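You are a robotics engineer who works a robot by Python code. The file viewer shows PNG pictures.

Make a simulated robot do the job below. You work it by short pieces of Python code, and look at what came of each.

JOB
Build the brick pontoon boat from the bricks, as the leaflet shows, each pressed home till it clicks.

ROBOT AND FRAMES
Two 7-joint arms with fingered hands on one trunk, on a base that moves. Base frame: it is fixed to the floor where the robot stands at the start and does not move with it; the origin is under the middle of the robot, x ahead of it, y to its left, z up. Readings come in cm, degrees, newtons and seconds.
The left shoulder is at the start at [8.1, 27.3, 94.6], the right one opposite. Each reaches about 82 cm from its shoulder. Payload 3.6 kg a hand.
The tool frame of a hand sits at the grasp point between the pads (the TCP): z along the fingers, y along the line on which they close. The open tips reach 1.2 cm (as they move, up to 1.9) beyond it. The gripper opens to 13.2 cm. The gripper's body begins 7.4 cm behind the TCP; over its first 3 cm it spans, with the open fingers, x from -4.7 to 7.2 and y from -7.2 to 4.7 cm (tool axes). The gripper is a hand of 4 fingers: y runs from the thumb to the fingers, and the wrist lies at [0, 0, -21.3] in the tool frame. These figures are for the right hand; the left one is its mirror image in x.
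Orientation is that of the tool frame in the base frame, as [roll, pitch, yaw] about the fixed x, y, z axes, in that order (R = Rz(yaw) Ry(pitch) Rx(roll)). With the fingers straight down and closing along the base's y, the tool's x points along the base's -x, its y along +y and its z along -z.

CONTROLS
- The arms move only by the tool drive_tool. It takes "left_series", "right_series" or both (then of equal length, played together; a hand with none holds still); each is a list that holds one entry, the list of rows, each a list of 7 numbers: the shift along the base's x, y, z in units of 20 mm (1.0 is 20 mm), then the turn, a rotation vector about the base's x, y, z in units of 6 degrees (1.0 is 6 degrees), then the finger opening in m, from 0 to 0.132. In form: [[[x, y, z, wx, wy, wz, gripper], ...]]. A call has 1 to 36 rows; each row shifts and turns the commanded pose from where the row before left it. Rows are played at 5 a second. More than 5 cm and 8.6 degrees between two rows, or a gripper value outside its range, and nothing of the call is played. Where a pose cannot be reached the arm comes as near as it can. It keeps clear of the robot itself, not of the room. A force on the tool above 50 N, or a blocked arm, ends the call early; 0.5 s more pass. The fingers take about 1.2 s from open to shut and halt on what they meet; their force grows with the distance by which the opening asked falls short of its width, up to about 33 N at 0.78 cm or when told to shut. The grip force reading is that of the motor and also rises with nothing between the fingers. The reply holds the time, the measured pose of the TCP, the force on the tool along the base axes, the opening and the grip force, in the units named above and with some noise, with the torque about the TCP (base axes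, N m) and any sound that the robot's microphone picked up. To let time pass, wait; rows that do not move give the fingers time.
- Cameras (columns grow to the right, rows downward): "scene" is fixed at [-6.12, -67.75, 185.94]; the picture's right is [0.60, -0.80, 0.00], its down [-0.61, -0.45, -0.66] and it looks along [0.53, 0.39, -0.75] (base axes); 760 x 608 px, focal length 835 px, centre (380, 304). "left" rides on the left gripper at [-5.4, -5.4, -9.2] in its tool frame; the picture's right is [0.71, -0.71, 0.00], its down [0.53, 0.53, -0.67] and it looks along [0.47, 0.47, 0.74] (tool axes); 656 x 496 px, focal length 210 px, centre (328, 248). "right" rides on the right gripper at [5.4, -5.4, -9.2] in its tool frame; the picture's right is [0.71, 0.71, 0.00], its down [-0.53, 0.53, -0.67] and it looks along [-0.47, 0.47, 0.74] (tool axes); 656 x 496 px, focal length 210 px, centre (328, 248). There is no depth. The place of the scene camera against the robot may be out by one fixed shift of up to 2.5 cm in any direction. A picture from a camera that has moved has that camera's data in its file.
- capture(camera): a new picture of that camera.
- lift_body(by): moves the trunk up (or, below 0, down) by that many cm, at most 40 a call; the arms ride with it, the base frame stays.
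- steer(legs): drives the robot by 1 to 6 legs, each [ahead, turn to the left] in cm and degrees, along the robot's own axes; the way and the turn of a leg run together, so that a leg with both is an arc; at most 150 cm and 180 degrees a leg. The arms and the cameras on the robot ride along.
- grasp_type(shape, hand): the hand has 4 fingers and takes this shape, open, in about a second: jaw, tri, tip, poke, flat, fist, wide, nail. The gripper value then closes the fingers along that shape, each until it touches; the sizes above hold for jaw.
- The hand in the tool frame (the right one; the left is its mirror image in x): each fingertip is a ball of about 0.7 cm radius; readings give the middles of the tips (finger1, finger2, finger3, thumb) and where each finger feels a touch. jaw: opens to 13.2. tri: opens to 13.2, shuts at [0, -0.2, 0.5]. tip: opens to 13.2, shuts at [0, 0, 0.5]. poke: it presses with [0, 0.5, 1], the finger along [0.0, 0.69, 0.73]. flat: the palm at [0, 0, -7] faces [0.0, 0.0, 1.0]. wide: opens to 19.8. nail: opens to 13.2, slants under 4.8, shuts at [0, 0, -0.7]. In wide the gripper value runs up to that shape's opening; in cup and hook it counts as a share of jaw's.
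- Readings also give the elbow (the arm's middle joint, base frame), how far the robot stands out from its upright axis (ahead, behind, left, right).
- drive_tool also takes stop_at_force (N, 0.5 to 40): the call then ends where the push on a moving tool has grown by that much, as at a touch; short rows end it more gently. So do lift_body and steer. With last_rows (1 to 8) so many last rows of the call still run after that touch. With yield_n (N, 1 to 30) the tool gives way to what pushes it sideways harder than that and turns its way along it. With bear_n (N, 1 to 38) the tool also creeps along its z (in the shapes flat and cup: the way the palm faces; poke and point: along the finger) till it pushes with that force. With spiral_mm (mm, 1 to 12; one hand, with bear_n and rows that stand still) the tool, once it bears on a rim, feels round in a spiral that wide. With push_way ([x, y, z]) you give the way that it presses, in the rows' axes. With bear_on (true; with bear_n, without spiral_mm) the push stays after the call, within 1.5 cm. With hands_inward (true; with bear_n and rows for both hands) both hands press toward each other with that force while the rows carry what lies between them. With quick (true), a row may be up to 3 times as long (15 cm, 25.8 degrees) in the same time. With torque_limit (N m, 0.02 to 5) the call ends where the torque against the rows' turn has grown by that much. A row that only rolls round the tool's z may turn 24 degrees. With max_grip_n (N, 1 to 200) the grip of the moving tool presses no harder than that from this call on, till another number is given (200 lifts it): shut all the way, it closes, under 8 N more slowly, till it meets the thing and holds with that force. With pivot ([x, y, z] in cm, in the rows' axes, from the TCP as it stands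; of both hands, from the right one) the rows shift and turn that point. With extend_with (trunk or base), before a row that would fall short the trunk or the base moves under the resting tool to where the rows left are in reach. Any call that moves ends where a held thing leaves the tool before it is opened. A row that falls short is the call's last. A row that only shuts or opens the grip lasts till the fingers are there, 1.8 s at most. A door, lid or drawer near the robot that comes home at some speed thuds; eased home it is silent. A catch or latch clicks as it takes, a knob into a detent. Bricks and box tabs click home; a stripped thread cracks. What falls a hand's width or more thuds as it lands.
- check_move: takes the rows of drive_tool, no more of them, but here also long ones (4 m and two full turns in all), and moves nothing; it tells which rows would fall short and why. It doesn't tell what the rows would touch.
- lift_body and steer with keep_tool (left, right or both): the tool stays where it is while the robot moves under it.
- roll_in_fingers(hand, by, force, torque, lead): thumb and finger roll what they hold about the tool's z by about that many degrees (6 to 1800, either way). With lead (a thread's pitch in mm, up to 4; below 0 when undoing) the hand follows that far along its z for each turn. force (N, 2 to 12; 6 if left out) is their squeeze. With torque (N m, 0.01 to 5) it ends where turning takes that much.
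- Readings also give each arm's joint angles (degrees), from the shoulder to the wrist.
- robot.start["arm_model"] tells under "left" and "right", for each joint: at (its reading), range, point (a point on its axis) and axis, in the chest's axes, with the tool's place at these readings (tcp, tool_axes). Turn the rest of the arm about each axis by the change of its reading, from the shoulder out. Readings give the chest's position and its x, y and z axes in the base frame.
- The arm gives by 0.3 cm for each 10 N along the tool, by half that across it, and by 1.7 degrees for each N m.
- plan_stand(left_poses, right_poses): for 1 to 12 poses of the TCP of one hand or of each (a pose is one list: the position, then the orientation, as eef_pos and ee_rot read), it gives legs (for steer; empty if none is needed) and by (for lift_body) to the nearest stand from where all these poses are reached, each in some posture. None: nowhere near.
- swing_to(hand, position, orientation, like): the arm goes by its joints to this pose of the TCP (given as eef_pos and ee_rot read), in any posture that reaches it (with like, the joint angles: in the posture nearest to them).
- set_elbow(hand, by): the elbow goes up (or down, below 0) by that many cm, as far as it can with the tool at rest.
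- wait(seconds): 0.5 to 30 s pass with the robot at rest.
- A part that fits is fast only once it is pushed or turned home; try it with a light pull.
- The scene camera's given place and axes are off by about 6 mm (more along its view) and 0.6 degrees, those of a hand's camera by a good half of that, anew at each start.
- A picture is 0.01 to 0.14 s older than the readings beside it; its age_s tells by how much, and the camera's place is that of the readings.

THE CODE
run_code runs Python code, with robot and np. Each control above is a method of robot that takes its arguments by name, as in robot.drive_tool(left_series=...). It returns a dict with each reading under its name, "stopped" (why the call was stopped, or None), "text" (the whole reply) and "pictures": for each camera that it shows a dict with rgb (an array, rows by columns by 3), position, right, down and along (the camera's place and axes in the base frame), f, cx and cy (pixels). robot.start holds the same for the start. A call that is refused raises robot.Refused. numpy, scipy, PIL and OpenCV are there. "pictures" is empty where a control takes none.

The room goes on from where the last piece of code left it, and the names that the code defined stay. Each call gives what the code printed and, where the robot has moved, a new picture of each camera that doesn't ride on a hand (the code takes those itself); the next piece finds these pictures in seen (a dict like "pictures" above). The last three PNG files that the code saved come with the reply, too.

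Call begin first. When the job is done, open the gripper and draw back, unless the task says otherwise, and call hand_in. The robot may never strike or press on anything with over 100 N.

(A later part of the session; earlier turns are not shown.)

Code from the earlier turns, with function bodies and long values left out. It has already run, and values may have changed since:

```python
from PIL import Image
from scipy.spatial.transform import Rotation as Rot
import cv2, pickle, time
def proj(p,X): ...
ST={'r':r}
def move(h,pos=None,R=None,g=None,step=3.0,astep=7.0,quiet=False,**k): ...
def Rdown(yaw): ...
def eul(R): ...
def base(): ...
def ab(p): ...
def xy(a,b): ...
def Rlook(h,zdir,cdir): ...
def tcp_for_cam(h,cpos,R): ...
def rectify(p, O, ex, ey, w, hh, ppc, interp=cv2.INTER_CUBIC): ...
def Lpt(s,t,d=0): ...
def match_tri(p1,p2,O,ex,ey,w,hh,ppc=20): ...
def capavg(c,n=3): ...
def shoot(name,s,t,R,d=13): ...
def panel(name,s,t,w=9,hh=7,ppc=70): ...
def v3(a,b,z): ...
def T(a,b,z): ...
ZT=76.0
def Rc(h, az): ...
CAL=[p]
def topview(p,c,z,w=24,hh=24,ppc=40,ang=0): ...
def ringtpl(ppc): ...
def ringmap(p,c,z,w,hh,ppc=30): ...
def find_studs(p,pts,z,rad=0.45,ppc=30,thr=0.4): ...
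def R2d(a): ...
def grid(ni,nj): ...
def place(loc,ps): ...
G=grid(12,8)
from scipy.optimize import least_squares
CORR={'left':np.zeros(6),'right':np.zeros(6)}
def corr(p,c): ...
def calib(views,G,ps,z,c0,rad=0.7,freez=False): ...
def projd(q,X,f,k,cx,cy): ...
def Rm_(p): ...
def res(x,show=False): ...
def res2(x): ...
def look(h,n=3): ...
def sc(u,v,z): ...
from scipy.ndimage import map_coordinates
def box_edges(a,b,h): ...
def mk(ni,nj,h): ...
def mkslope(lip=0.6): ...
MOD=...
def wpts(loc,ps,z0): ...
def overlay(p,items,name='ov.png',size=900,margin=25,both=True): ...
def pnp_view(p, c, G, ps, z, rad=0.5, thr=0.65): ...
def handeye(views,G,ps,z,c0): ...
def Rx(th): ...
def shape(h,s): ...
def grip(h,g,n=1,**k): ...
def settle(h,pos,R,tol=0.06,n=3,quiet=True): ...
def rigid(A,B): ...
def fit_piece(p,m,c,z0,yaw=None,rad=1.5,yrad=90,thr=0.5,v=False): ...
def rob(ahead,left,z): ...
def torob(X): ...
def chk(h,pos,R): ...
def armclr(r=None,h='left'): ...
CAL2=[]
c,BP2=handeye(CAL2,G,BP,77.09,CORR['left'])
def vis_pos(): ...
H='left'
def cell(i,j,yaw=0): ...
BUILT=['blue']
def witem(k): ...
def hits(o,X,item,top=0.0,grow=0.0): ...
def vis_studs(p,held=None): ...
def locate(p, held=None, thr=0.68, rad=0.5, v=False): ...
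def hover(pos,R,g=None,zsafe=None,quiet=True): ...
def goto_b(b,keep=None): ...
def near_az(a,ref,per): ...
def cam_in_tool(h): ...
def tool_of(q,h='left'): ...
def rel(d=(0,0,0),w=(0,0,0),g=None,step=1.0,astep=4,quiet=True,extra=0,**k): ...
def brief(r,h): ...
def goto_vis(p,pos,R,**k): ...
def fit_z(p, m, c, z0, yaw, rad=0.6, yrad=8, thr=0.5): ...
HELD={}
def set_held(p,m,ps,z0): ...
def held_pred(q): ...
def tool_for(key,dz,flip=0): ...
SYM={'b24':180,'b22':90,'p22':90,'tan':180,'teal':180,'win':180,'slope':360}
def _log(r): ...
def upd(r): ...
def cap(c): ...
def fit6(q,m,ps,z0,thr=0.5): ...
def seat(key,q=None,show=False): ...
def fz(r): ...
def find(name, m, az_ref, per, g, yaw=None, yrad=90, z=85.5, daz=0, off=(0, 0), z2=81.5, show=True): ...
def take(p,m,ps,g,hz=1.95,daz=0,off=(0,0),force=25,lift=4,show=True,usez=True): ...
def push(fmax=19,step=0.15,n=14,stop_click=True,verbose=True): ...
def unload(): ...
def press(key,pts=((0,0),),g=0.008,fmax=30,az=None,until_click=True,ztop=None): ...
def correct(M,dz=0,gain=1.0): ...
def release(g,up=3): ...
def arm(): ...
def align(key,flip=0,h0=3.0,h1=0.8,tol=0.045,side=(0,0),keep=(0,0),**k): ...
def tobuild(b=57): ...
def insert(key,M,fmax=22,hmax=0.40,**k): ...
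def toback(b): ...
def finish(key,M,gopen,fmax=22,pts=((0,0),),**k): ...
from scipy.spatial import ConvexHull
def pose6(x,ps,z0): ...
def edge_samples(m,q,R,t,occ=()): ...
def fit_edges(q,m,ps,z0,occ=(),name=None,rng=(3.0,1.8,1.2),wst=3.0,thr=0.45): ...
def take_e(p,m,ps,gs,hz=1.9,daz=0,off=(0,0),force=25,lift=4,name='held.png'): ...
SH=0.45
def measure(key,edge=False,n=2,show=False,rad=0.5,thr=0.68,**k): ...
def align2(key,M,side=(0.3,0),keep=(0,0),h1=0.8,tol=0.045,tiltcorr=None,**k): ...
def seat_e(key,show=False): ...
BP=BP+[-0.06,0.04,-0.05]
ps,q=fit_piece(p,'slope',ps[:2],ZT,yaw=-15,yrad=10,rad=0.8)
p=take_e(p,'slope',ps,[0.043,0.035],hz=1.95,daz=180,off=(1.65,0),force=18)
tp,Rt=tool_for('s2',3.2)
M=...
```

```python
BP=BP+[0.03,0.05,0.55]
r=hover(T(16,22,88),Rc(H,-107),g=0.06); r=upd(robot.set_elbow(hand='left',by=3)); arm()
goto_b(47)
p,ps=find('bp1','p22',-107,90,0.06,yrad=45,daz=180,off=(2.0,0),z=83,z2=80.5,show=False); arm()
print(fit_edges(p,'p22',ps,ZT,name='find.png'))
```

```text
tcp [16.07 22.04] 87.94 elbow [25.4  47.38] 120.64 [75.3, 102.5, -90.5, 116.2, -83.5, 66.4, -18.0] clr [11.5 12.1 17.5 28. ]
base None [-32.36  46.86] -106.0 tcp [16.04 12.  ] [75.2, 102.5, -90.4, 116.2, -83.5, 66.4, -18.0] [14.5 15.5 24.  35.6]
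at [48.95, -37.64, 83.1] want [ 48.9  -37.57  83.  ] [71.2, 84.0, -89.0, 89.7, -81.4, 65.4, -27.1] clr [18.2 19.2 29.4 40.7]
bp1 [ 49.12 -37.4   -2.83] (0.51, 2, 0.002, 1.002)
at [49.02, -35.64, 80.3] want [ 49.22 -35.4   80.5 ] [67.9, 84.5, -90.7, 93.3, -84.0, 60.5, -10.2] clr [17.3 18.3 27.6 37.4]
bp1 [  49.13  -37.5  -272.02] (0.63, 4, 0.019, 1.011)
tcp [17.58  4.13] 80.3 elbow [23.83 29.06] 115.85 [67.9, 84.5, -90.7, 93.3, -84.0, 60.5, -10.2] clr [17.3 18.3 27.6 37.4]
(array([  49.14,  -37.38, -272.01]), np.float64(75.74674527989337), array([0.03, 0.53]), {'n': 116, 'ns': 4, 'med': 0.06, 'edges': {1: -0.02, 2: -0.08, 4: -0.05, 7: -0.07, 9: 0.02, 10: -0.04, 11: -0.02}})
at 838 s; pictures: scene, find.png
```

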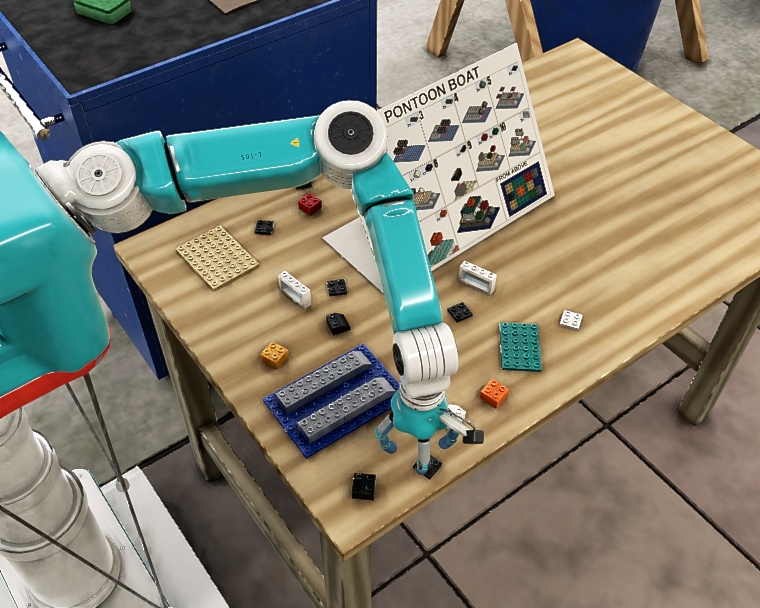

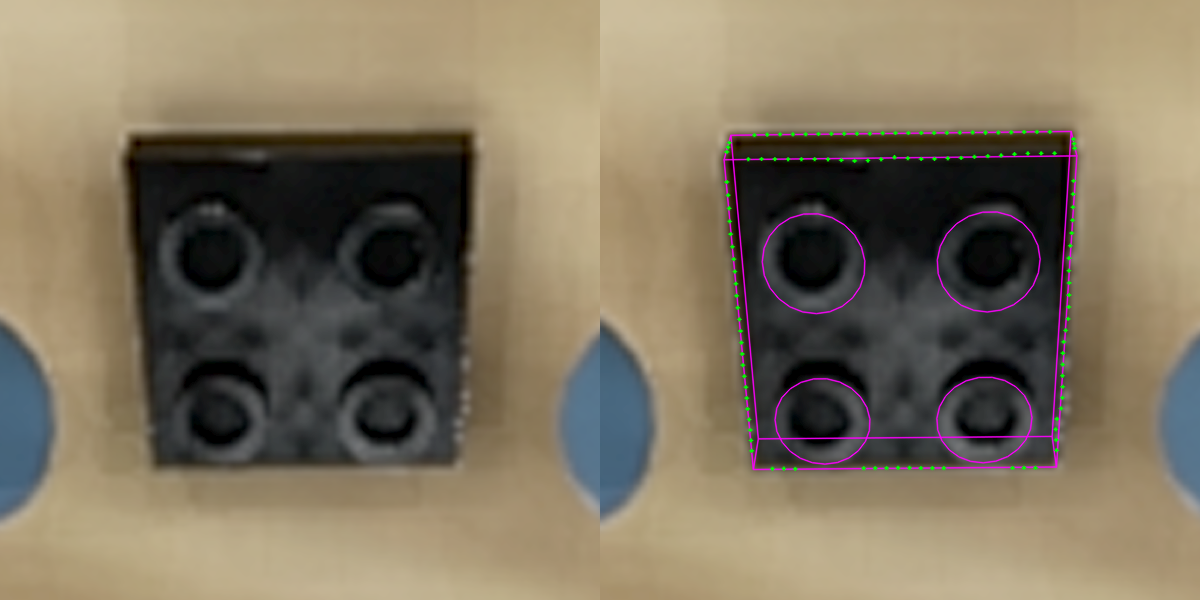

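```python
MOD['p22']['edges']=box_edges(1.56,1.56,0.64)
def take_flat(p,m,ps,gs,daz=0,off=(0,0),force=12,lift=3,name='held.png',back=0.0):
    r=goto_vis(p,[*place(np.array([off]),ps)[0],ZT+1.9],Rc(H,ps[2]+daz),step=0.6,stop_at_force=3)
    r=rel([0,0,-1.0],step=0.08,stop_at_force=2,quiet=True)
    if back: rel([0,0,back])
    r=upd(robot.wait(seconds=0.5)); p0=look(H); a0=fit_piece(p0,m,ps[:2],ZT,yaw=ps[2],rad=0.5,yrad=6,thr=0.4); t0=tool_of(p0)[0]; print('down',a0,t0,fz(r))
    for g in gs: r=grip(H,g,max_grip_n=force,quiet=True); r=upd(robot.wait(seconds=0.5))
    print(r['left_fingertips'],r.get('left_touch'),r['left_finger_force'],r['left_grip_width'],fz(r))
    p1=look(H); a,qq=fit_piece(p1,m,ps[:2],ZT,yaw=ps[2],rad=0.9,yrad=12,thr=0.4); a=fit_edges(p1,m,a,ZT); t1=tool_of(p1)[0]; print('gripped',a[:3],qq,t1)
    r=rel([0,0,lift],step=0.6); r=upd(robot.wait(seconds=0.5)); print(r.get('left_touch'),r['left_finger_force'],r['left_grip_width'])
    p=look(H); t=tool_of(p)[0]; zg=a[1]+t[2]-t1[2]
    b,qq=fit_piece(p,m,a[0][:2],zg,yaw=a[0][2],rad=0.6,yrad=8,thr=0.4); e=fit_edges(p,m,b,zg,name=name); print('lifted',e,'expected z',zg,qq,'6dof',fit6(p,m,b,zg,thr=0.4) if qq[1]>=4 else '')
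    set_held(p,m,e[0],e[1]); print(HELD); return p
p=take_flat(p,'p22',ps,[0.042,0.034],daz=180,off=(2.1,0),force=12)
```

```text
t=841.4 pos=[49.07, -35.44, 77.25] rot=[179.8, 0.0, 132.7] F=[0.7, 0.2, 3.3] M=[0.03, 0.01, -0.01] w=5.95 gf=0.0 | stopped in row 9 (left hand): the force on the tool changed by as much as was asked; 
down (array([  49.19,  -37.34, -272.23]), (0.62, 3, 0.018, 1.007)) [ 49.23 -35.24  77.37] 2.18
[[-2.69, -0.04, 0.52], [0.02, 1.03, -0.07], [1.11, -0.03, -0.03], [0.02, -2.48, 0.41]] [[-2.53, -0.32, 1.06], None, None, [-0.3, -2.5, 1.03]] 11.0 3.88 4.24
gripped (array([  49.16,  -37.08, -272.67]), np.float64(75.89950506803659), array([-0.84,  1.22])) (0.51, 3, 0.027, 0.983) [ 49.23 -35.29  77.39]
[[-2.5, -0.36, 1.08], None, None, [-0.35, -2.63, 1.08]] 11.5 3.86
lifted (array([  49.12,  -37.14, -271.88]), np.float64(78.60070100862478), array([-2.33,  6.8 ]), {'n': 60, 'ns': 1, 'med': 0.07, 'edges': {1: 0.02, 2: 0.14, 4: -0.0, 7: -0.05, 9: -0.04, 10: -0.03, 11: -0.11}}) expected z 78.74008644926536 (0.39, 1, None, None) 6dof 
{'m': 'p22', 'off': array([-1.26, -1.27,  1.62]), 'dyaw': np.float64(-404.74482348207096)}
at 846 s; pictures: scene, held.png
```

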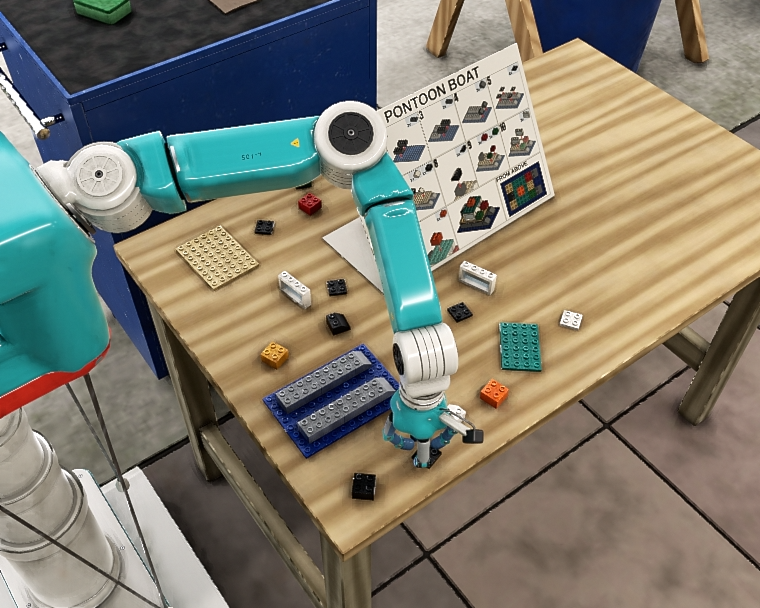

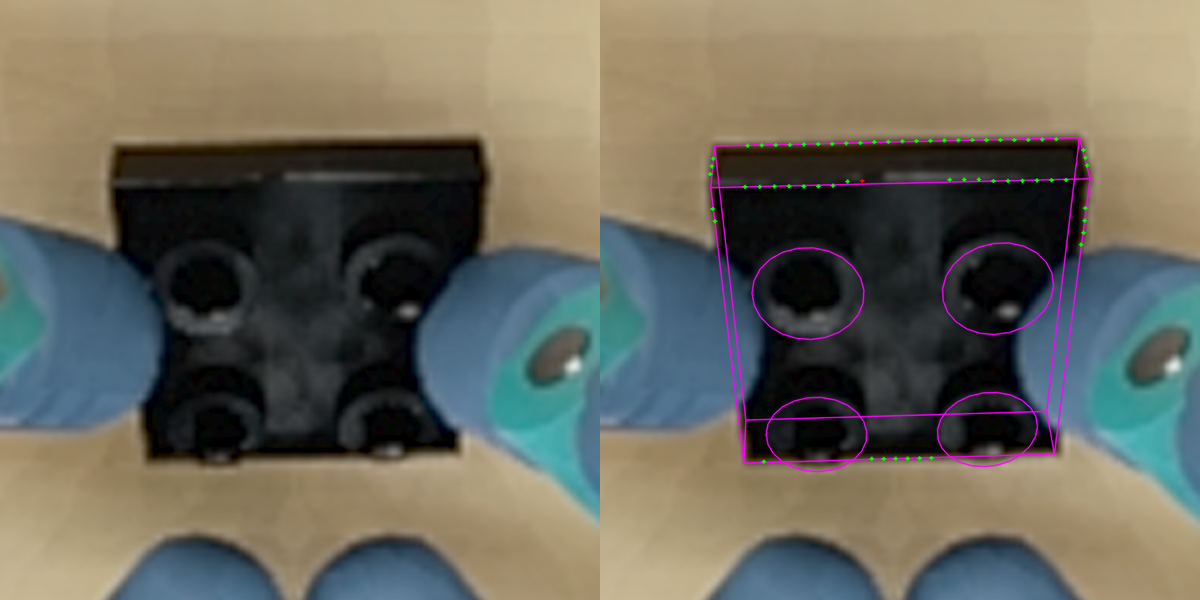

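```python
def inhand(name=None,m=None):
    p=look(H,3); m,pp,zp=held_pred(p); e=fit_edges(p,m,pp,zp,name=name); t,Rt=tool_of(p)
    print('inhand off',Rt.inv().apply(np.r_[e[0][:2],e[1]]-t),'dyaw',round(e[0][2]-eul(Rt)[2],1),'tilt',e[2],e[3]['n'],e[3]['ns'],e[3]['med'],'z',round(e[1],2),ST['r'].get('left_touch'),ST['r']['left_finger_force']); return p,e
rel([0,0,-1.8],step=0.5); upd(robot.wait(seconds=0.5)); inhand()
for i in range(3):
    upd(robot.wait(seconds=4)); p,e=inhand('held.png')
```

```text
inhand off [-1.26 -1.31  1.59] dyaw -403.9 tilt [-1.06  7.07] 61 1 0.05 z 76.79 [[-2.48, -0.44, 1.06], None, None, [-0.3, -2.57, 1.07]] 11.3
inhand off [-1.27 -1.31  1.59] dyaw -404.0 tilt [-1.12  7.11] 63 1 0.06 z 76.8 [[-2.52, -0.37, 1.11], None, None, [-0.3, -2.68, 1.15]] 11.6
inhand off [-1.27 -1.3   1.59] dyaw -404.2 tilt [-1.48  7.16] 65 1 0.06 z 76.8 [[-2.42, -0.41, 1.1], None, None, [-0.28, -2.69, 1.07]] 11.8
inhand off [-1.27 -1.3   1.6 ] dyaw -404.4 tilt [-1.94  7.16] 64 1 0.06 z 76.79 [[-2.48, -0.36, 1.1], None, None, [-0.3, -2.66, 1.1]] 11.6
at 860 s; pictures: scene, held.png
```

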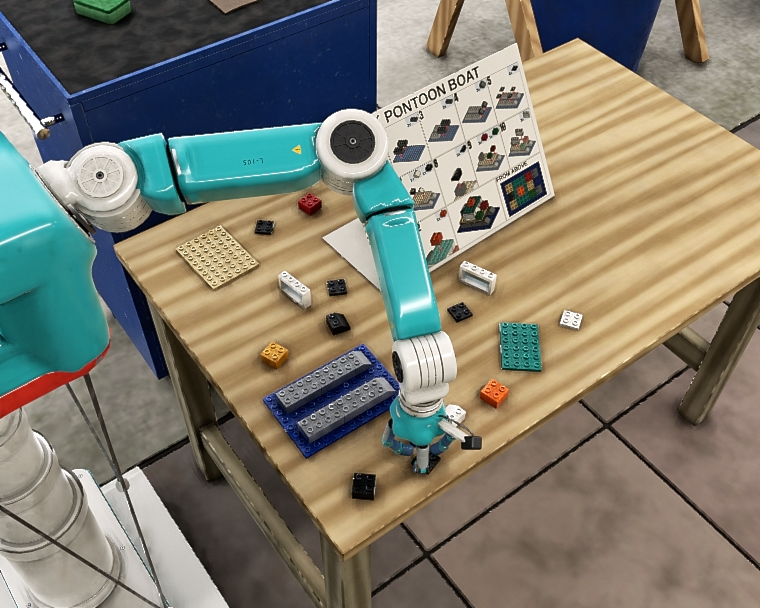

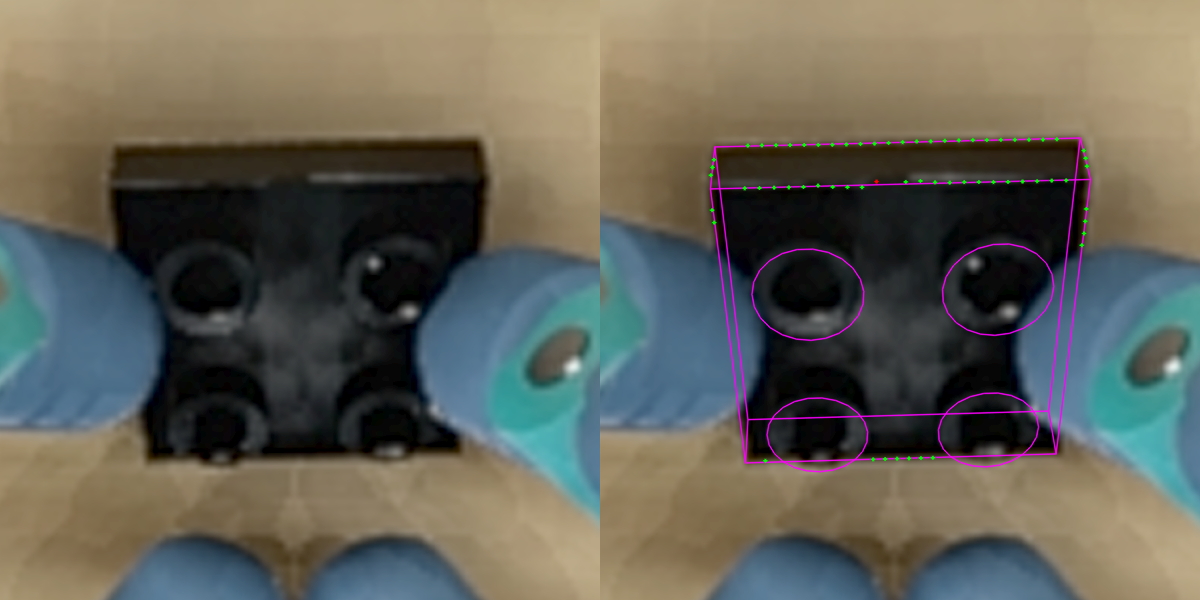

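```python
_tips=ST['r']['left_fingertips']; ST['r']['left_fingertips']=[[-7.3,0,.5],[0,7.3,.5],[7.3,0,.5],[0,-7.3,.5]]
QS=[]
for pc in CAL2+CAL[:5]:
    c,n,e=pnp_view(pc,CORR['left'],G,BP2,77.09,rad=0.6); QS.append(corr(pc,c))
def edge_pts(q,m,ps,z0,rg=2.0):
    R,t=pose6(np.zeros(6),ps,z0); P,D,K=edge_samples(m,q,R,t); img=np.sqrt(q['rgb'].astype(np.float32)+4)
    uv=proj(q,R.apply(P)+t); d=proj(q,R.apply(P+D*0.05)+t)-uv; d/=np.linalg.norm(d,axis=1)[:,None]; n=d[:,::-1]*[1,-1]
    ss=np.arange(-rg-0.75,rg+0.76,0.25); S=0
    for tt in (-1.5,-0.75,0,0.75,1.5):
        c=uv[:,None]+n[:,None]*ss[None,:,None]+d[:,None]*tt-0.5
        S=S+np.stack([map_coordinates(img[...,k],[c[...,1],c[...,0]],order=1) for k in range(3)],-1)/5
    g=np.linalg.norm(S[:,4:]-S[:,:-4],axis=2); sm=ss[2:-2]; k=g.argmax(1); ok=(k>0)&(k<len(sm)-1)&(g.max(1)>1.0)&(uv[:,1]>5)&(uv[:,1]<330)
    w=np.maximum(g-0.6*g.max(1,keepdims=True),0)*(np.abs(sm[None]-sm[k][:,None])<=1.0); off=(w*sm).sum(1)/(w.sum(1)+1e-9)
    return P[ok],n[ok],(uv+n*off[:,None])[ok],K[ok]
EP=[]
for q in QS:
    P,n,tg,K=edge_pts(q,'blue',BP2,76.0); ks=set(K); k=np.array([kk%3==1 and (kk-1) not in ks for kk in K]); EP.append((P[k],n[k],tg[k]))
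def f(x):
    out=[]
    for q,(P,n,tg) in zip(QS,EP):
        P=P.copy(); P[:,0]-=np.sign(P[:,0])*x[0]*(np.abs(P[:,0])>9.58); P[:,1]-=np.sign(P[:,1])*x[0]*(np.abs(P[:,1])>6.38)
        out.append(((proj(q,wpts(P,BP2,77.09-0.64-x[1]))-tg)*n).sum(1))
    return np.concatenate(out)
s=least_squares(f,[0,0.45],loss='cauchy',f_scale=0.3); print(s.x.tolist(),len(s.fun),np.median(np.abs(s.fun)))
ST['r']['left_fingertips']=_tips
```

```text
[0.025139836646487775, 0.45457449805561273] 2907 0.2652114942210283
at 860 s; pictures: none, as the robot has not moved
```

```python
for k,(ni,nj) in {'b24':(4,2),'b22':(2,2),'p22':(2,2),'tan':(8,6),'teal':(4,6),'win':(4,1),'blue':(12,8)}.items():
    MOD[k]['edges']=box_edges(ni*.8-0.03,nj*.8-0.03,MOD[k]['h'])
def set_held6(p,m,e):
    t,Rt=tool_of(p); set_held(p,m,e[0],e[1])
    HELD['R']=Rt.inv()*Rot.from_euler('z',e[0][2],degrees=True)*Rot.from_rotvec(np.radians([*e[2],0]))
def tool_for6(key,dz,flip=0):
    m,ps,z0=witem(key); R=Rot.from_euler('z',ps[2]+flip,degrees=True)*HELD['R'].inv(); return np.r_[ps[:2],z0+dz]-R.apply(HELD['off']),R
def held_pred(q):
    t,Rt=tool_of(q); X=t+Rt.apply(HELD['off'])
    if HELD.get('R') is not None:
        ex=(Rt*HELD['R']).apply([1,0,0]); yaw=np.degrees(np.arctan2(ex[1],ex[0]))
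    else: yaw=eul(Rt)[2]+HELD['dyaw']
    return (HELD['m'],np.r_[X[:2],yaw],X[2])
_set_held0=set_held
def set_held(p,m,ps,z0): HELD['R']=None; _set_held0(p,m,ps,z0)
p,e=inhand(); e=(e[0],e[1],e[2]*np.array([0.5,0.85])); set_held6(p,'p22',e)
rel([0,0,6],step=1.2)
tp,Rt=tool_for6('p1',2.2,180); print(tp,eul(Rt))
r=hover(tp,Rt,quiet=False); arm()
M=measure('p1',edge=True,show=True)
```

```text
inhand off [-1.24 -1.28  1.65] dyaw -404.1 tilt [-1.39  7.16] 64 1 0.06 z 76.73 [[-2.48, -0.36, 1.1], None, None, [-0.3, -2.66, 1.1]] 11.6
[ 41.74 -19.78  82.6 ] [176.32910151293888, -5.0550267391256085, -153.5703173638263]
at [41.73, -19.74, 82.54] want [ 41.74 -19.78  82.6 ] [67.6, 97.8, -92.8, 132.9, -97.0, 54.3, 92.4] clr [14.3 15.3 26.8 24.6]
tcp [ 5.99 17.24] 82.54 elbow [25.4 35.2] 119.05 [67.6, 97.8, -92.8, 132.9, -97.0, 54.3, 92.4] clr [14.3 15.3 26.8 24.6]
p1: err x -0.235 y -0.140 yaw 2.45 tilt [-1.8  -3.18] above 1.81 | pred [-0.05 -0.01] h 2.16 | studs [-0.05 -0.01] (0.38, 1, None, None) | n 58 med 0.15 loc (26, 30, 0.27) shift [ 0.19 -0.02  0.12]
at 865 s; pictures: scene, ov.png
```

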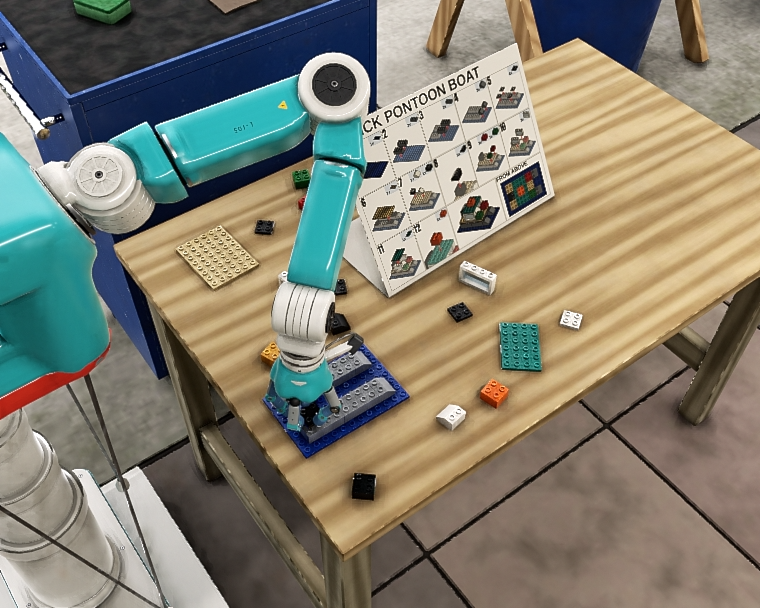

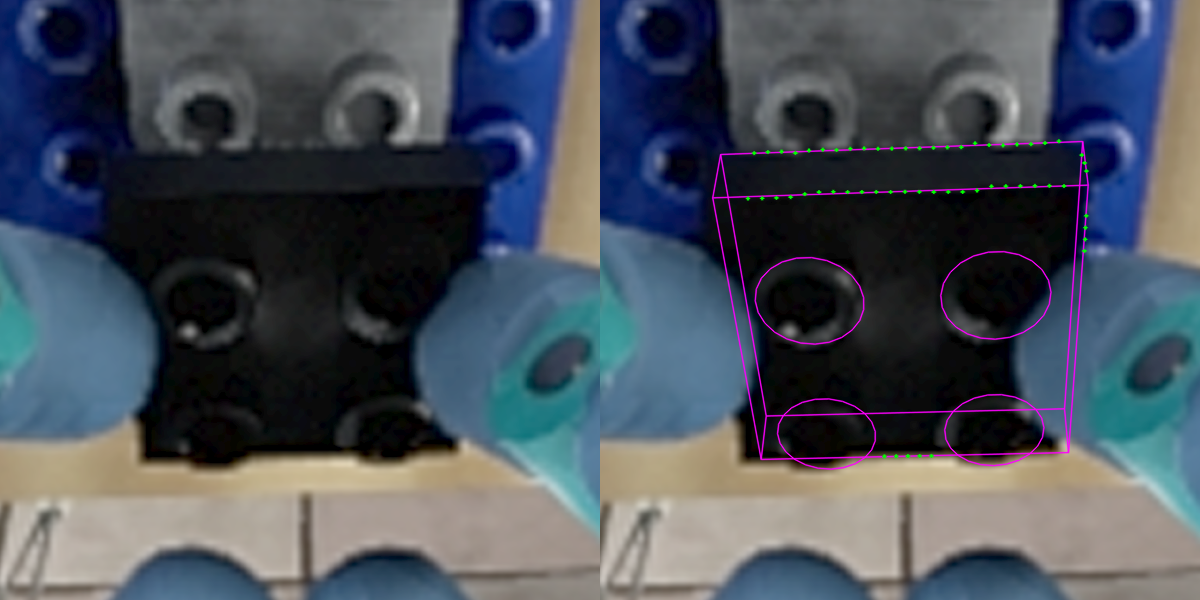

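```python
import inspect
FR=0.8; GTH=0.28
def edge_samples(m,q,R,t,occ=()):
    M=MOD[m]; E=M['edges']; eq=ConvexHull(E.reshape(-1,3)).equations; o=R.inv().apply(q['position']-t); front=(eq[:,:3]@o+eq[:,3])>0.3
    P=[];D=[];K=[]
    for k,(a,b) in enumerate(E):
        on=(np.abs(eq[:,:3]@a+eq[:,3])<1e-4)&(np.abs(eq[:,:3]@b+eq[:,3])<1e-4)
        if not (on&front).any(): continue
        L=np.linalg.norm(b-a)
        for s in np.arange(0.14,L-0.13,0.08):
            X=a+(b-a)*s/L; hid=False
            for zz in (M['h']+0.05,M['h']+0.25,M['h']+SH):
                Y=X+(o-X)*(zz-X[2])/(o[2]-X[2])
                if np.linalg.norm(M['studs']-Y[:2],axis=1).min()<0.5: hid=True
            if not hid: P.append(X);D.append((b-a)/L);K.append(k)
    P,D,K=np.array(P),np.array(D),np.array(K); W=R.apply(P)+t; ok=np.ones(len(P),bool)
    for it in occ: ok&=~hits(q['position'],W,it,SH,0.1)
    # fingers, by their colour near their known place
    im=cv2.GaussianBlur(q['rgb'].astype(np.float32),(0,0),0.8); r_,g_,b_=im[...,0],im[...,1],im[...,2]
    fm=((b_>r_*1.25+5)&(g_>r_*1.12+3)&(g_>0.6*b_)&(g_>38)).astype(np.uint8); fm=cv2.dilate(cv2.morphologyEx(fm,cv2.MORPH_OPEN,np.ones((3,3))),np.ones((5,5)))
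    uv=proj(q,W).astype(int); isf=fm[np.clip(uv[:,1],0,495),np.clip(uv[:,0],0,655)]>0
    tt,Rt=tool_of(q)
    for f in ST['r']['left_fingertips']:
        f=np.array(f); u=np.r_[f[:2],0]/max(np.linalg.norm(f[:2]),1e-3); kn=u*max(4.0,np.linalg.norm(f[:2])*0.9)+[0,0,-2.6]
        for c in [f+(kn-f)*s for s in np.linspace(0,1,5)]:
            c=tt+Rt.apply(c); d=W-q['position']; L=np.linalg.norm(d,axis=1); d/=L[:,None]; s=d@(c-q['position']); dist=np.linalg.norm(c-q['position']-d*s[:,None],axis=1)
            ok&=~(((dist<0.7)|((dist<1.3)&isf))&(s<L+0.9))
    ok&=(uv[:,1]>4)&(uv[:,1]<345)
    return P[ok],D[ok],K[ok]
def fit_edges(q,m,ps,z0,occ=(),name=None,rng=(3.0,1.8,1.2),wst=3.0,thr=0.5,x0=None,prior=(0.03,0.3)):
    M=MOD[m]; x=np.zeros(6) if x0 is None else np.array(x0,float); xs=x.copy(); z=z0+M['h']+SH; o=find_studs(q,place(M['studs'],ps),z,0.3,thr=thr)
    A=np.c_[M['studs'][o[:,0].astype(int)],np.full(len(o),M['h']+SH)]; suv=proj(q,np.c_[o[:,1:3],np.full(len(o),z)]).reshape(-1,2)
    img=np.sqrt(q['rgb'].astype(np.float32)+4)
    for rg in rng:
        R,t=pose6(x,ps,z0); P,D,K=edge_samples(m,q,R,t,occ)
        uv=proj(q,R.apply(P)+t); d=proj(q,R.apply(P+D*0.05)+t)-uv; d/=np.linalg.norm(d,axis=1)[:,None]; n=d[:,::-1]*[1,-1]
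        ss=np.arange(-rg-0.75,rg+0.76,0.25); S=0
        for tt in (-1.2,-0.6,0,0.6,1.2):
            c=uv[:,None]+n[:,None]*ss[None,:,None]+d[:,None]*tt-0.5
            S=S+np.stack([map_coordinates(img[...,k],[c[...,1],c[...,0]],order=1) for k in range(3)],-1)/5
        g=np.linalg.norm(S[:,4:]-S[:,:-4],axis=2); sm=ss[2:-2]; k=g.argmax(1); ok=(k>0)&(k<len(sm)-1)&(g.max(1)>GTH)
        w=np.maximum(g-0.6*g.max(1,keepdims=True),0)*(np.abs(sm[None]-sm[k][:,None])<=1.0); off=(w*sm).sum(1)/(w.sum(1)+1e-9)
        tgt=uv+n*off[:,None]; P,n,tgt,K=P[ok],n[ok],tgt[ok],K[ok]
        def f(x):
            R,t=pose6(x,ps,z0)
            return np.r_[((proj(q,R.apply(P)+t)-tgt)*n).sum(1),np.tile((proj(q,R.apply(A)+t)-suv).ravel(),int(wst*2)) if len(A) else [],(x-xs)[3:5]*prior[0],np.full(9,(x-xs)[2]*prior[1]/3)]
        s=least_squares(f,x,loss='cauchy',f_scale=0.4 if rg<2 else 0.8); x=s.x
    R,t=pose6(x,ps,z0); e=s.fun[:len(P)]
    if name:
        allp=proj(q,R.apply(M['edges'].reshape(-1,3))+t); c=(allp.min(0)+allp.max(0))/2; hw=(allp.max(0)-allp.min(0)).max()/2+18; size=500; sc_=size/2/hw
        im=cv2.warpAffine(q['rgb'],np.array([[sc_,0,-(c[0]-hw)*sc_+.5*sc_-.5],[0,sc_,-(c[1]-hw)*sc_+.5*sc_-.5]]),(size,size),flags=cv2.INTER_CUBIC); im=(255*(im/255.)**0.6).astype(np.uint8); raw=im.copy()
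        ff=lambda uv:((uv-(c-hw))*sc_*16).astype(np.int32)
        for ed in M['edges']: cv2.polylines(im,[ff(proj(q,R.apply(ed)+t))],False,(255,0,255),1,cv2.LINE_AA,4)
        for u,ee in zip(tgt,e): cv2.circle(im,tuple(int(v) for v in ff(u)),18,(0,255,0) if abs(ee)<0.5 else (255,0,0),-1,cv2.LINE_AA,4)
        th=np.linspace(0,2*np.pi,24)
        for st in M['studs']: cv2.polylines(im,[ff(proj(q,R.apply(np.c_[st[0]+.47*np.cos(th),st[1]+.47*np.sin(th),0*th+M['h']+SH])+t))],False,(255,0,255),1,cv2.LINE_AA,4)
        Image.fromarray(np.hstack([raw,im])).save(name)
    return np.r_[t[:2],ps[2]+x[5]],t[2],x[3:5],dict(n=len(P),ns=len(A),med=round(float(np.median(np.abs(e))),2))
M=measure('p1',edge=True,show=True,n=5)
```

```text
p1: err x -0.182 y -0.027 yaw -0.46 tilt [ 2.43 -3.44] above 1.89 | pred [-0.05 -0.01] h 2.16 | studs [-0.05 -0.01] (0.39, 1, None, None) | n 106 med 0.18 loc (26, 30, 0.28) shift [ 0.19 -0.02  0.12]
at 865 s; pictures: ov.png
```

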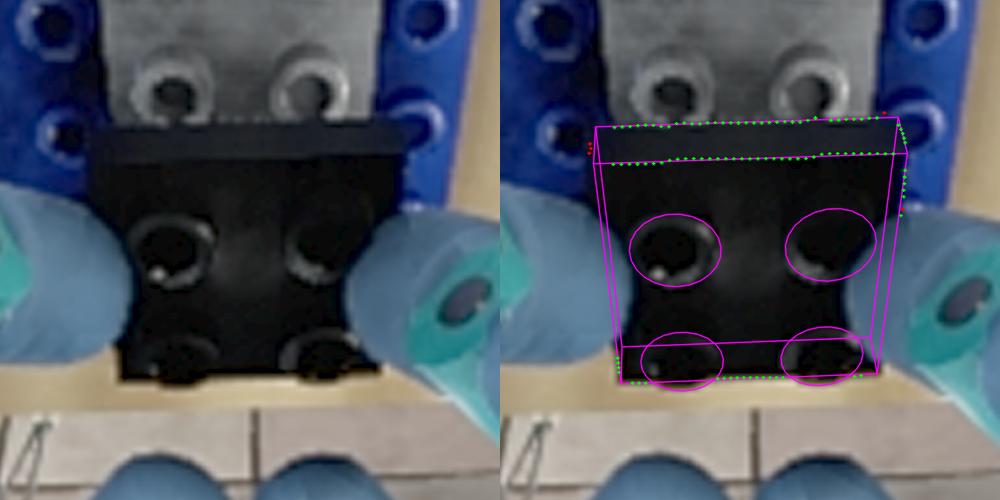

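```python
def measure_k(key,n=4,show=False,h=None,prior=(0.05,12.0),rad=0.5,thr=0.68):
    p=look(H,n); q=locate(p,held_pred(p),rad=rad,thr=thr); m,pp,zp=held_pred(q); _,pt,zt=witem(key)
    z=zp if h is None else zt+h
    if h is not None:  # slide the prediction along the line of sight
        c=q['position']; top=MOD[m]['h']; pp=np.r_[c[:2]+(pp[:2]-c[:2])*(c[2]-z-top)/(c[2]-zp-top),pp[2]]
    ps,z0,tl,inf=fit_edges(q,m,pp,z,occ=[witem(b) for b in BUILT],name='ov.png' if show else None,prior=prior); tilt=R2d(ps[2])@tl
    Ri=R2d(-BP[2]); e=Ri@(ps[:2]-pt[:2]); ey=ps[2]-near_az(pt[2],ps[2],SYM[m])
    print(f"{key}: err x {e[0]:.3f} y {e[1]:.3f} yaw {ey:.2f} tilt {Ri@tilt} above {z0-zt:.2f} | pred {Ri@(pp[:2]-pt[:2])} h {zp-zt:.2f} | {inf} loc {q['info']} shift {q['bp']-BP}")
    return dict(q=q,ps=ps,z0=z0,e=e,ey=ey,d=pt[:2]-ps[:2],h=z0-zt,hs=zp-zt,tilt=np.zeros(2),tl=tilt)
M=measure_k('p1',show=True)
correct(M,dz=0.9-M['h']); M=measure_k('p1')
if np.linalg.norm(M['e'])>0.04: correct(M); M=measure_k('p1')
M=measure_k('p1',show=True)
```

```text
p1: err x -0.156 y -0.026 yaw -0.40 tilt [ 2.5 -3.7] above 1.92 | pred [-0.05 -0.01] h 2.16 | {'n': 104, 'ns': 1, 'med': 0.18} loc (26, 30, 0.27) shift [ 0.19 -0.02  0.12]
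p1: err x 0.029 y -0.032 yaw -0.00 tilt [ 2.5  -3.86] above 0.97 | pred [ 0.13 -0.02] h 1.20 | {'n': 104, 'ns': 1, 'med': 0.16} loc (17, 24, 0.21) shift [0.12 0.07 0.05]
p1: err x 0.154 y -0.039 yaw 1.39 tilt [ 0.6 -5.1] above 1.14 | pred [ 0.13 -0.02] h 1.20 | {'n': 109, 'ns': 0, 'med': 0.26} loc (20, 24, 0.23) shift [0.11 0.07 0.06]
p1: err x 0.139 y -0.039 yaw 1.21 tilt [ 0.88 -4.92] above 1.12 | pred [ 0.13 -0.02] h 1.20 | {'n': 107, 'ns': 0, 'med': 0.24} loc (21, 25, 0.24) shift [0.11 0.06 0.07]
at 867 s; pictures: scene, ov.png
```

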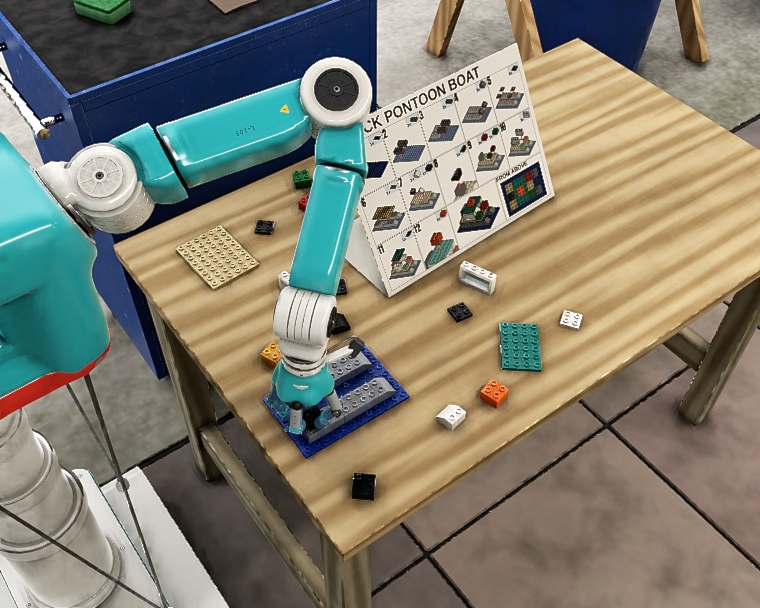

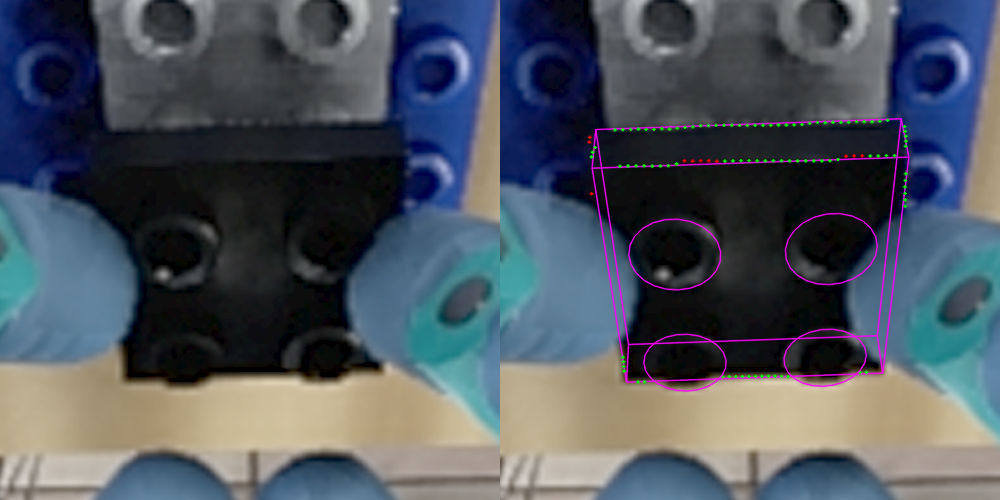

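```python
rel([*(R2d(BP[2])@[-0.08,0.03]),0])
r=rel([0,0,-1.3],step=0.06,stop_at_force=2.5,quiet=False); r=upd(robot.wait(seconds=0.5)); print(r.get('left_touch'),fz(r))
M=measure_k('p1',h=0.33,show=True)
```

```text
t=871.8 pos=[41.78, -19.69, 80.71] rot=[176.4, -4.9, -153.0] F=[-1.0, -0.4, 3.2] M=[-0.04, 0.0, -0.02] w=3.86 gf=12.1 | stopped in row 16 (left hand): the force on the tool changed by as much as was asked; 
[[-2.49, -0.38, 1.16], None, None, [-0.32, -2.67, 1.14]] 2.31
p1: err x 0.052 y -0.032 yaw 0.76 tilt [0.12 0.53] above 0.32 | pred [ 0.04 -0.01] h 0.39 | {'n': 68, 'ns': 1, 'med': 0.15} loc (16, 22, 0.27) shift [ 0.06  0.06 -0.13]
at 872 s; pictures: scene, ov.png
```

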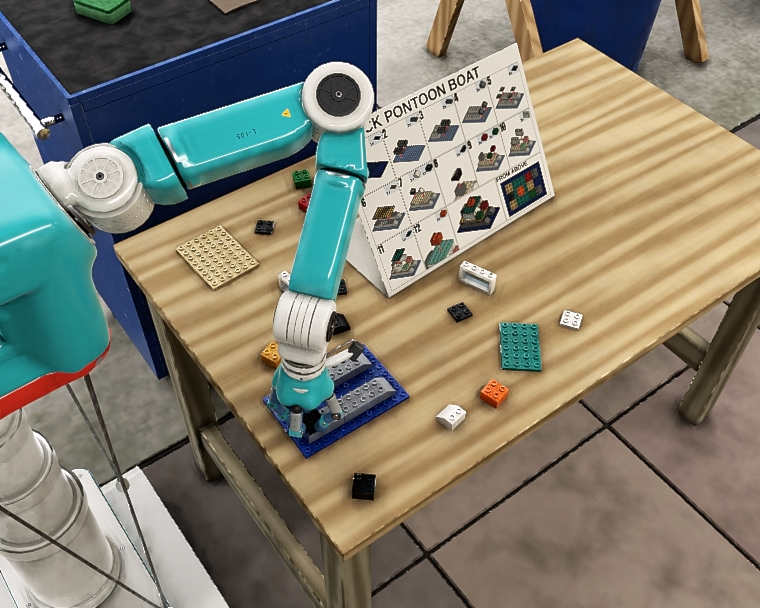

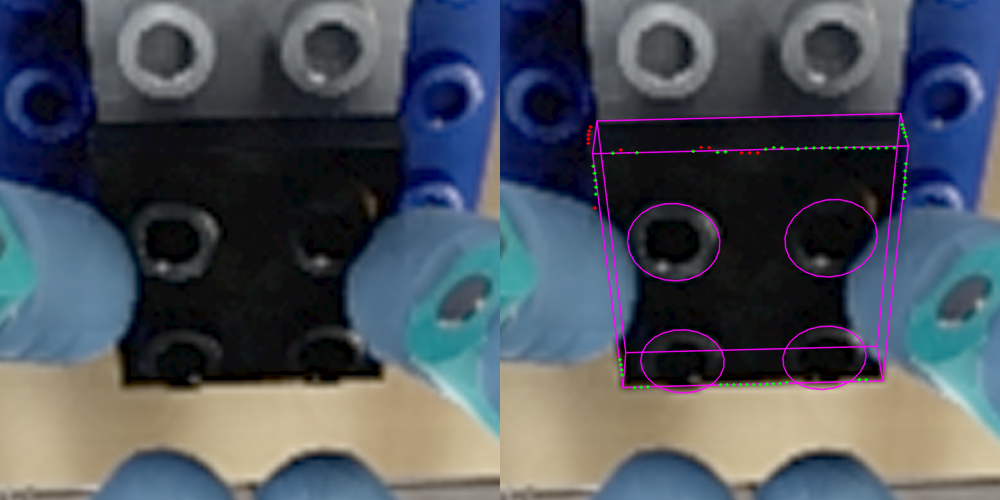

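```python
r,c,d=push(12,step=0.1); print(r.get('left_touch')); M=measure_k('p1',h=0.05,show=True)
```

```text
push [(4.8, 80.7), (7.5, 80.69), (9.7, 80.68), (12.2, 80.67)] [0.41, -0.22, 12.16] [-0.1, -0.25, 0.02]
[[-2.49, -0.45, 1.1], None, None, [-0.28, -2.72, 1.11]]
p1: err x 0.012 y -0.012 yaw 0.88 tilt [1.41 0.19] above 0.24 | pred [-0.14 -0.01] h 0.33 | {'n': 67, 'ns': 1, 'med': 0.18} loc (13, 22, 0.25) shift [ 0.14  0.07 -0.05]
at 875 s; pictures: scene, ov.png
```

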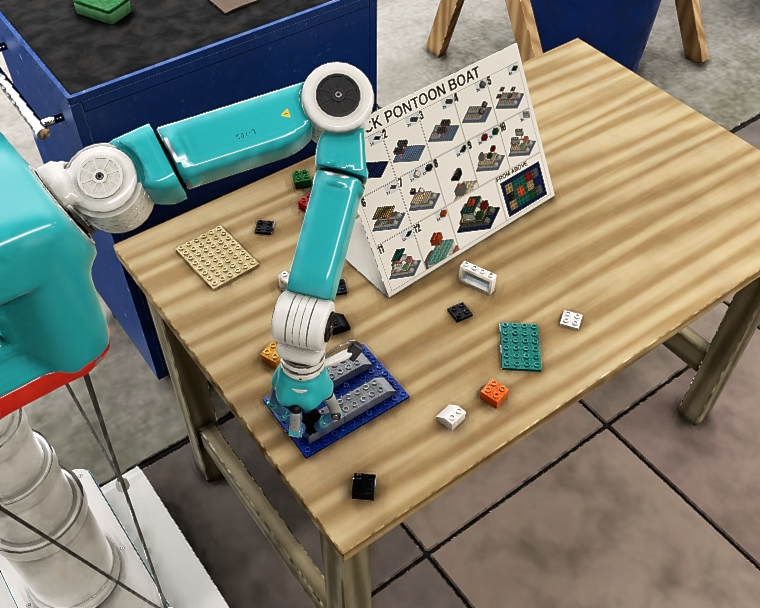

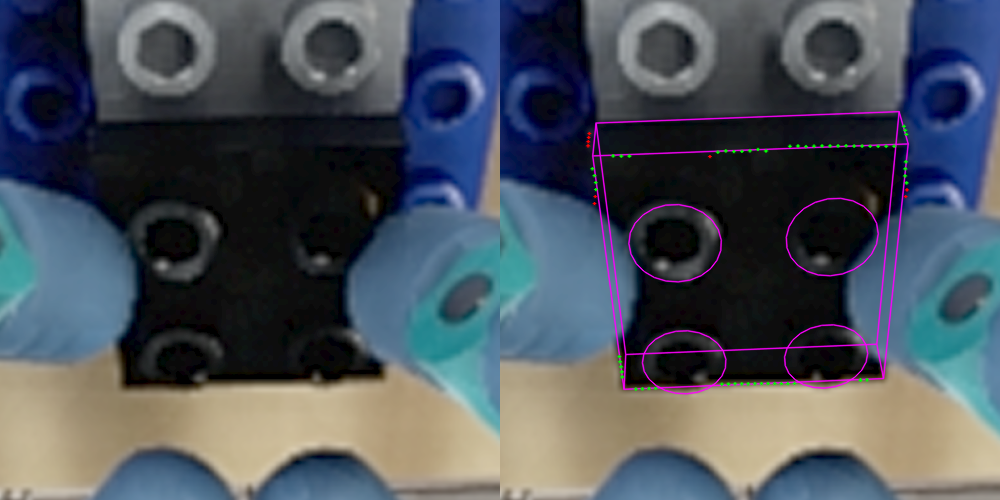

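```python
r,c,d=push(21,step=0.1); print(r.get('left_touch')); M=measure_k('p1',h=0.05,show=True)
```

```text
push [(13.8, 80.54), (14.6, 80.54), (16.9, 80.51), (19.0, 80.5), (21.3, 80.64)] [1.65, 1.03, 21.28] [-0.18, -0.35, 0.02]
[[-2.47, -0.34, 1.09], None, None, [-0.27, -2.57, 0.92]]
p1: err x -0.068 y -0.019 yaw 0.25 tilt [0.56 1.21] above 0.13 | pred [-0.07 -0.01] h 0.23 | {'n': 73, 'ns': 1, 'med': 0.21} loc (13, 24, 0.46) shift [ 0.11  0.18 -0.05]
at 879 s; pictures: scene, ov.png
```

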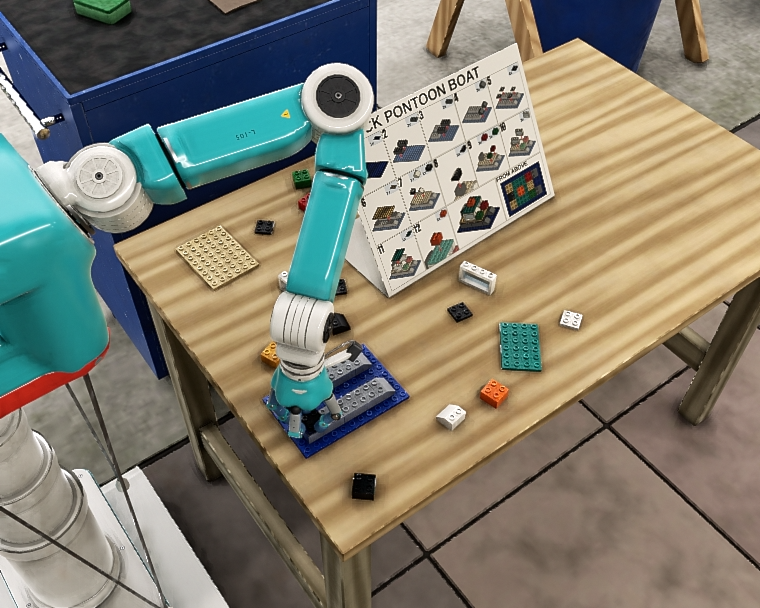

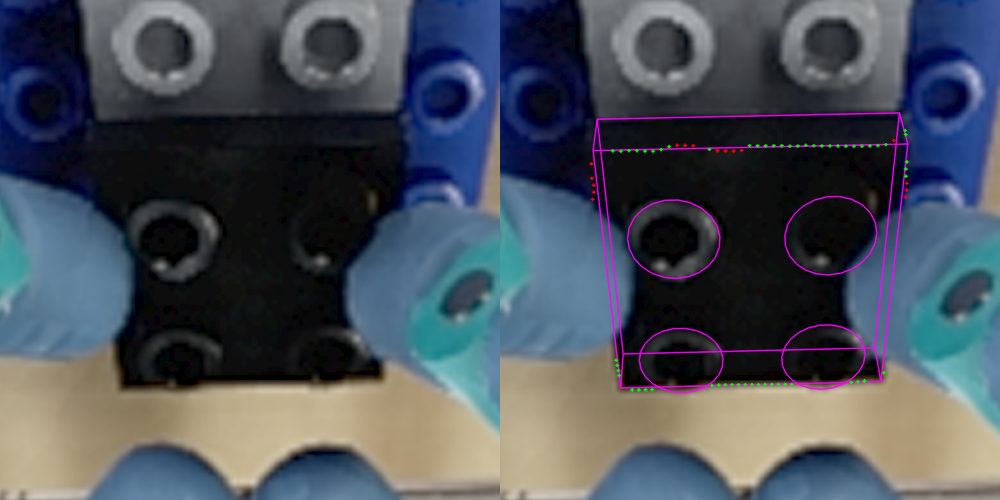

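```python
release(0.056,up=2.0)
def multi(key,azs,dz=2.6,g=0.09,n=4):
    m,pt,zt=witem(key); out=[]
    for az in azs:
        zz=zt+MOD[m]['h']+SH+dz
        hover([*pt[:2],zz],Rc(H,BP[2]+az),g=g,zsafe=zz+0.5)
        p=look(H,n); q=locate(p,None if key in BUILT else witem(key)); out.append(q)
        ps,z0,tl,inf=fit_edges(q,m,pt,zt+0.2,occ=[witem(b) for b in BUILT if b!=key],name=f'v{len(out)}.png',prior=(0.05,0.3))
        pl,qq=fit_piece(q,m,pt[:2],zt,yaw=pt[2],rad=0.6,yrad=6,thr=0.4); Ri=R2d(-BP[2])
        print(az,f"edges d {Ri@(ps[:2]-pt[:2])} dz {z0-zt:.2f} tilt {tl} yaw {ps[2]-pt[2]:.2f} {inf} | studs at z0 {Ri@(pl[:2]-pt[:2])} {pl[2]-pt[2]:.1f} {qq} loc {q['info']} shift {q['bp']-BP}")
    return out
QQ=multi('p1',[0,-90,-180])
```

```text
0 edges d [0.13 0.01] dz 0.29 tilt [ 1.34 -0.35] yaw 2.77 {'n': 130, 'ns': 3, 'med': 0.19} | studs at z0 [-0.05 -0.02] 3.0 (0.58, 4, 0.056, 1.037) loc (27, 31, 0.25) shift [-0.01  0.09  0.01]
-90 edges d [0.2 0.1] dz 0.34 tilt [ 1.1  -1.86] yaw 2.05 {'n': 119, 'ns': 3, 'med': 0.19} | studs at z0 [0.18 0.28] 2.7 (0.51, 4, 0.039, 1.028) loc (31, 31, 0.17) shift [0.09 0.08 0.11]
-180 edges d [0.23 0.03] dz 0.20 tilt [  2.74 -10.33] yaw 3.58 {'n': 139, 'ns': 2, 'med': 0.21} | studs at z0 [ 0.43 -0.04] 2.9 (0.59, 4, 0.06, 1.031) loc (31, 33, 0.17) shift [0.03 0.15 0.08]
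at 892 s; pictures: scene, v1.png, v2.png, v3.png
```

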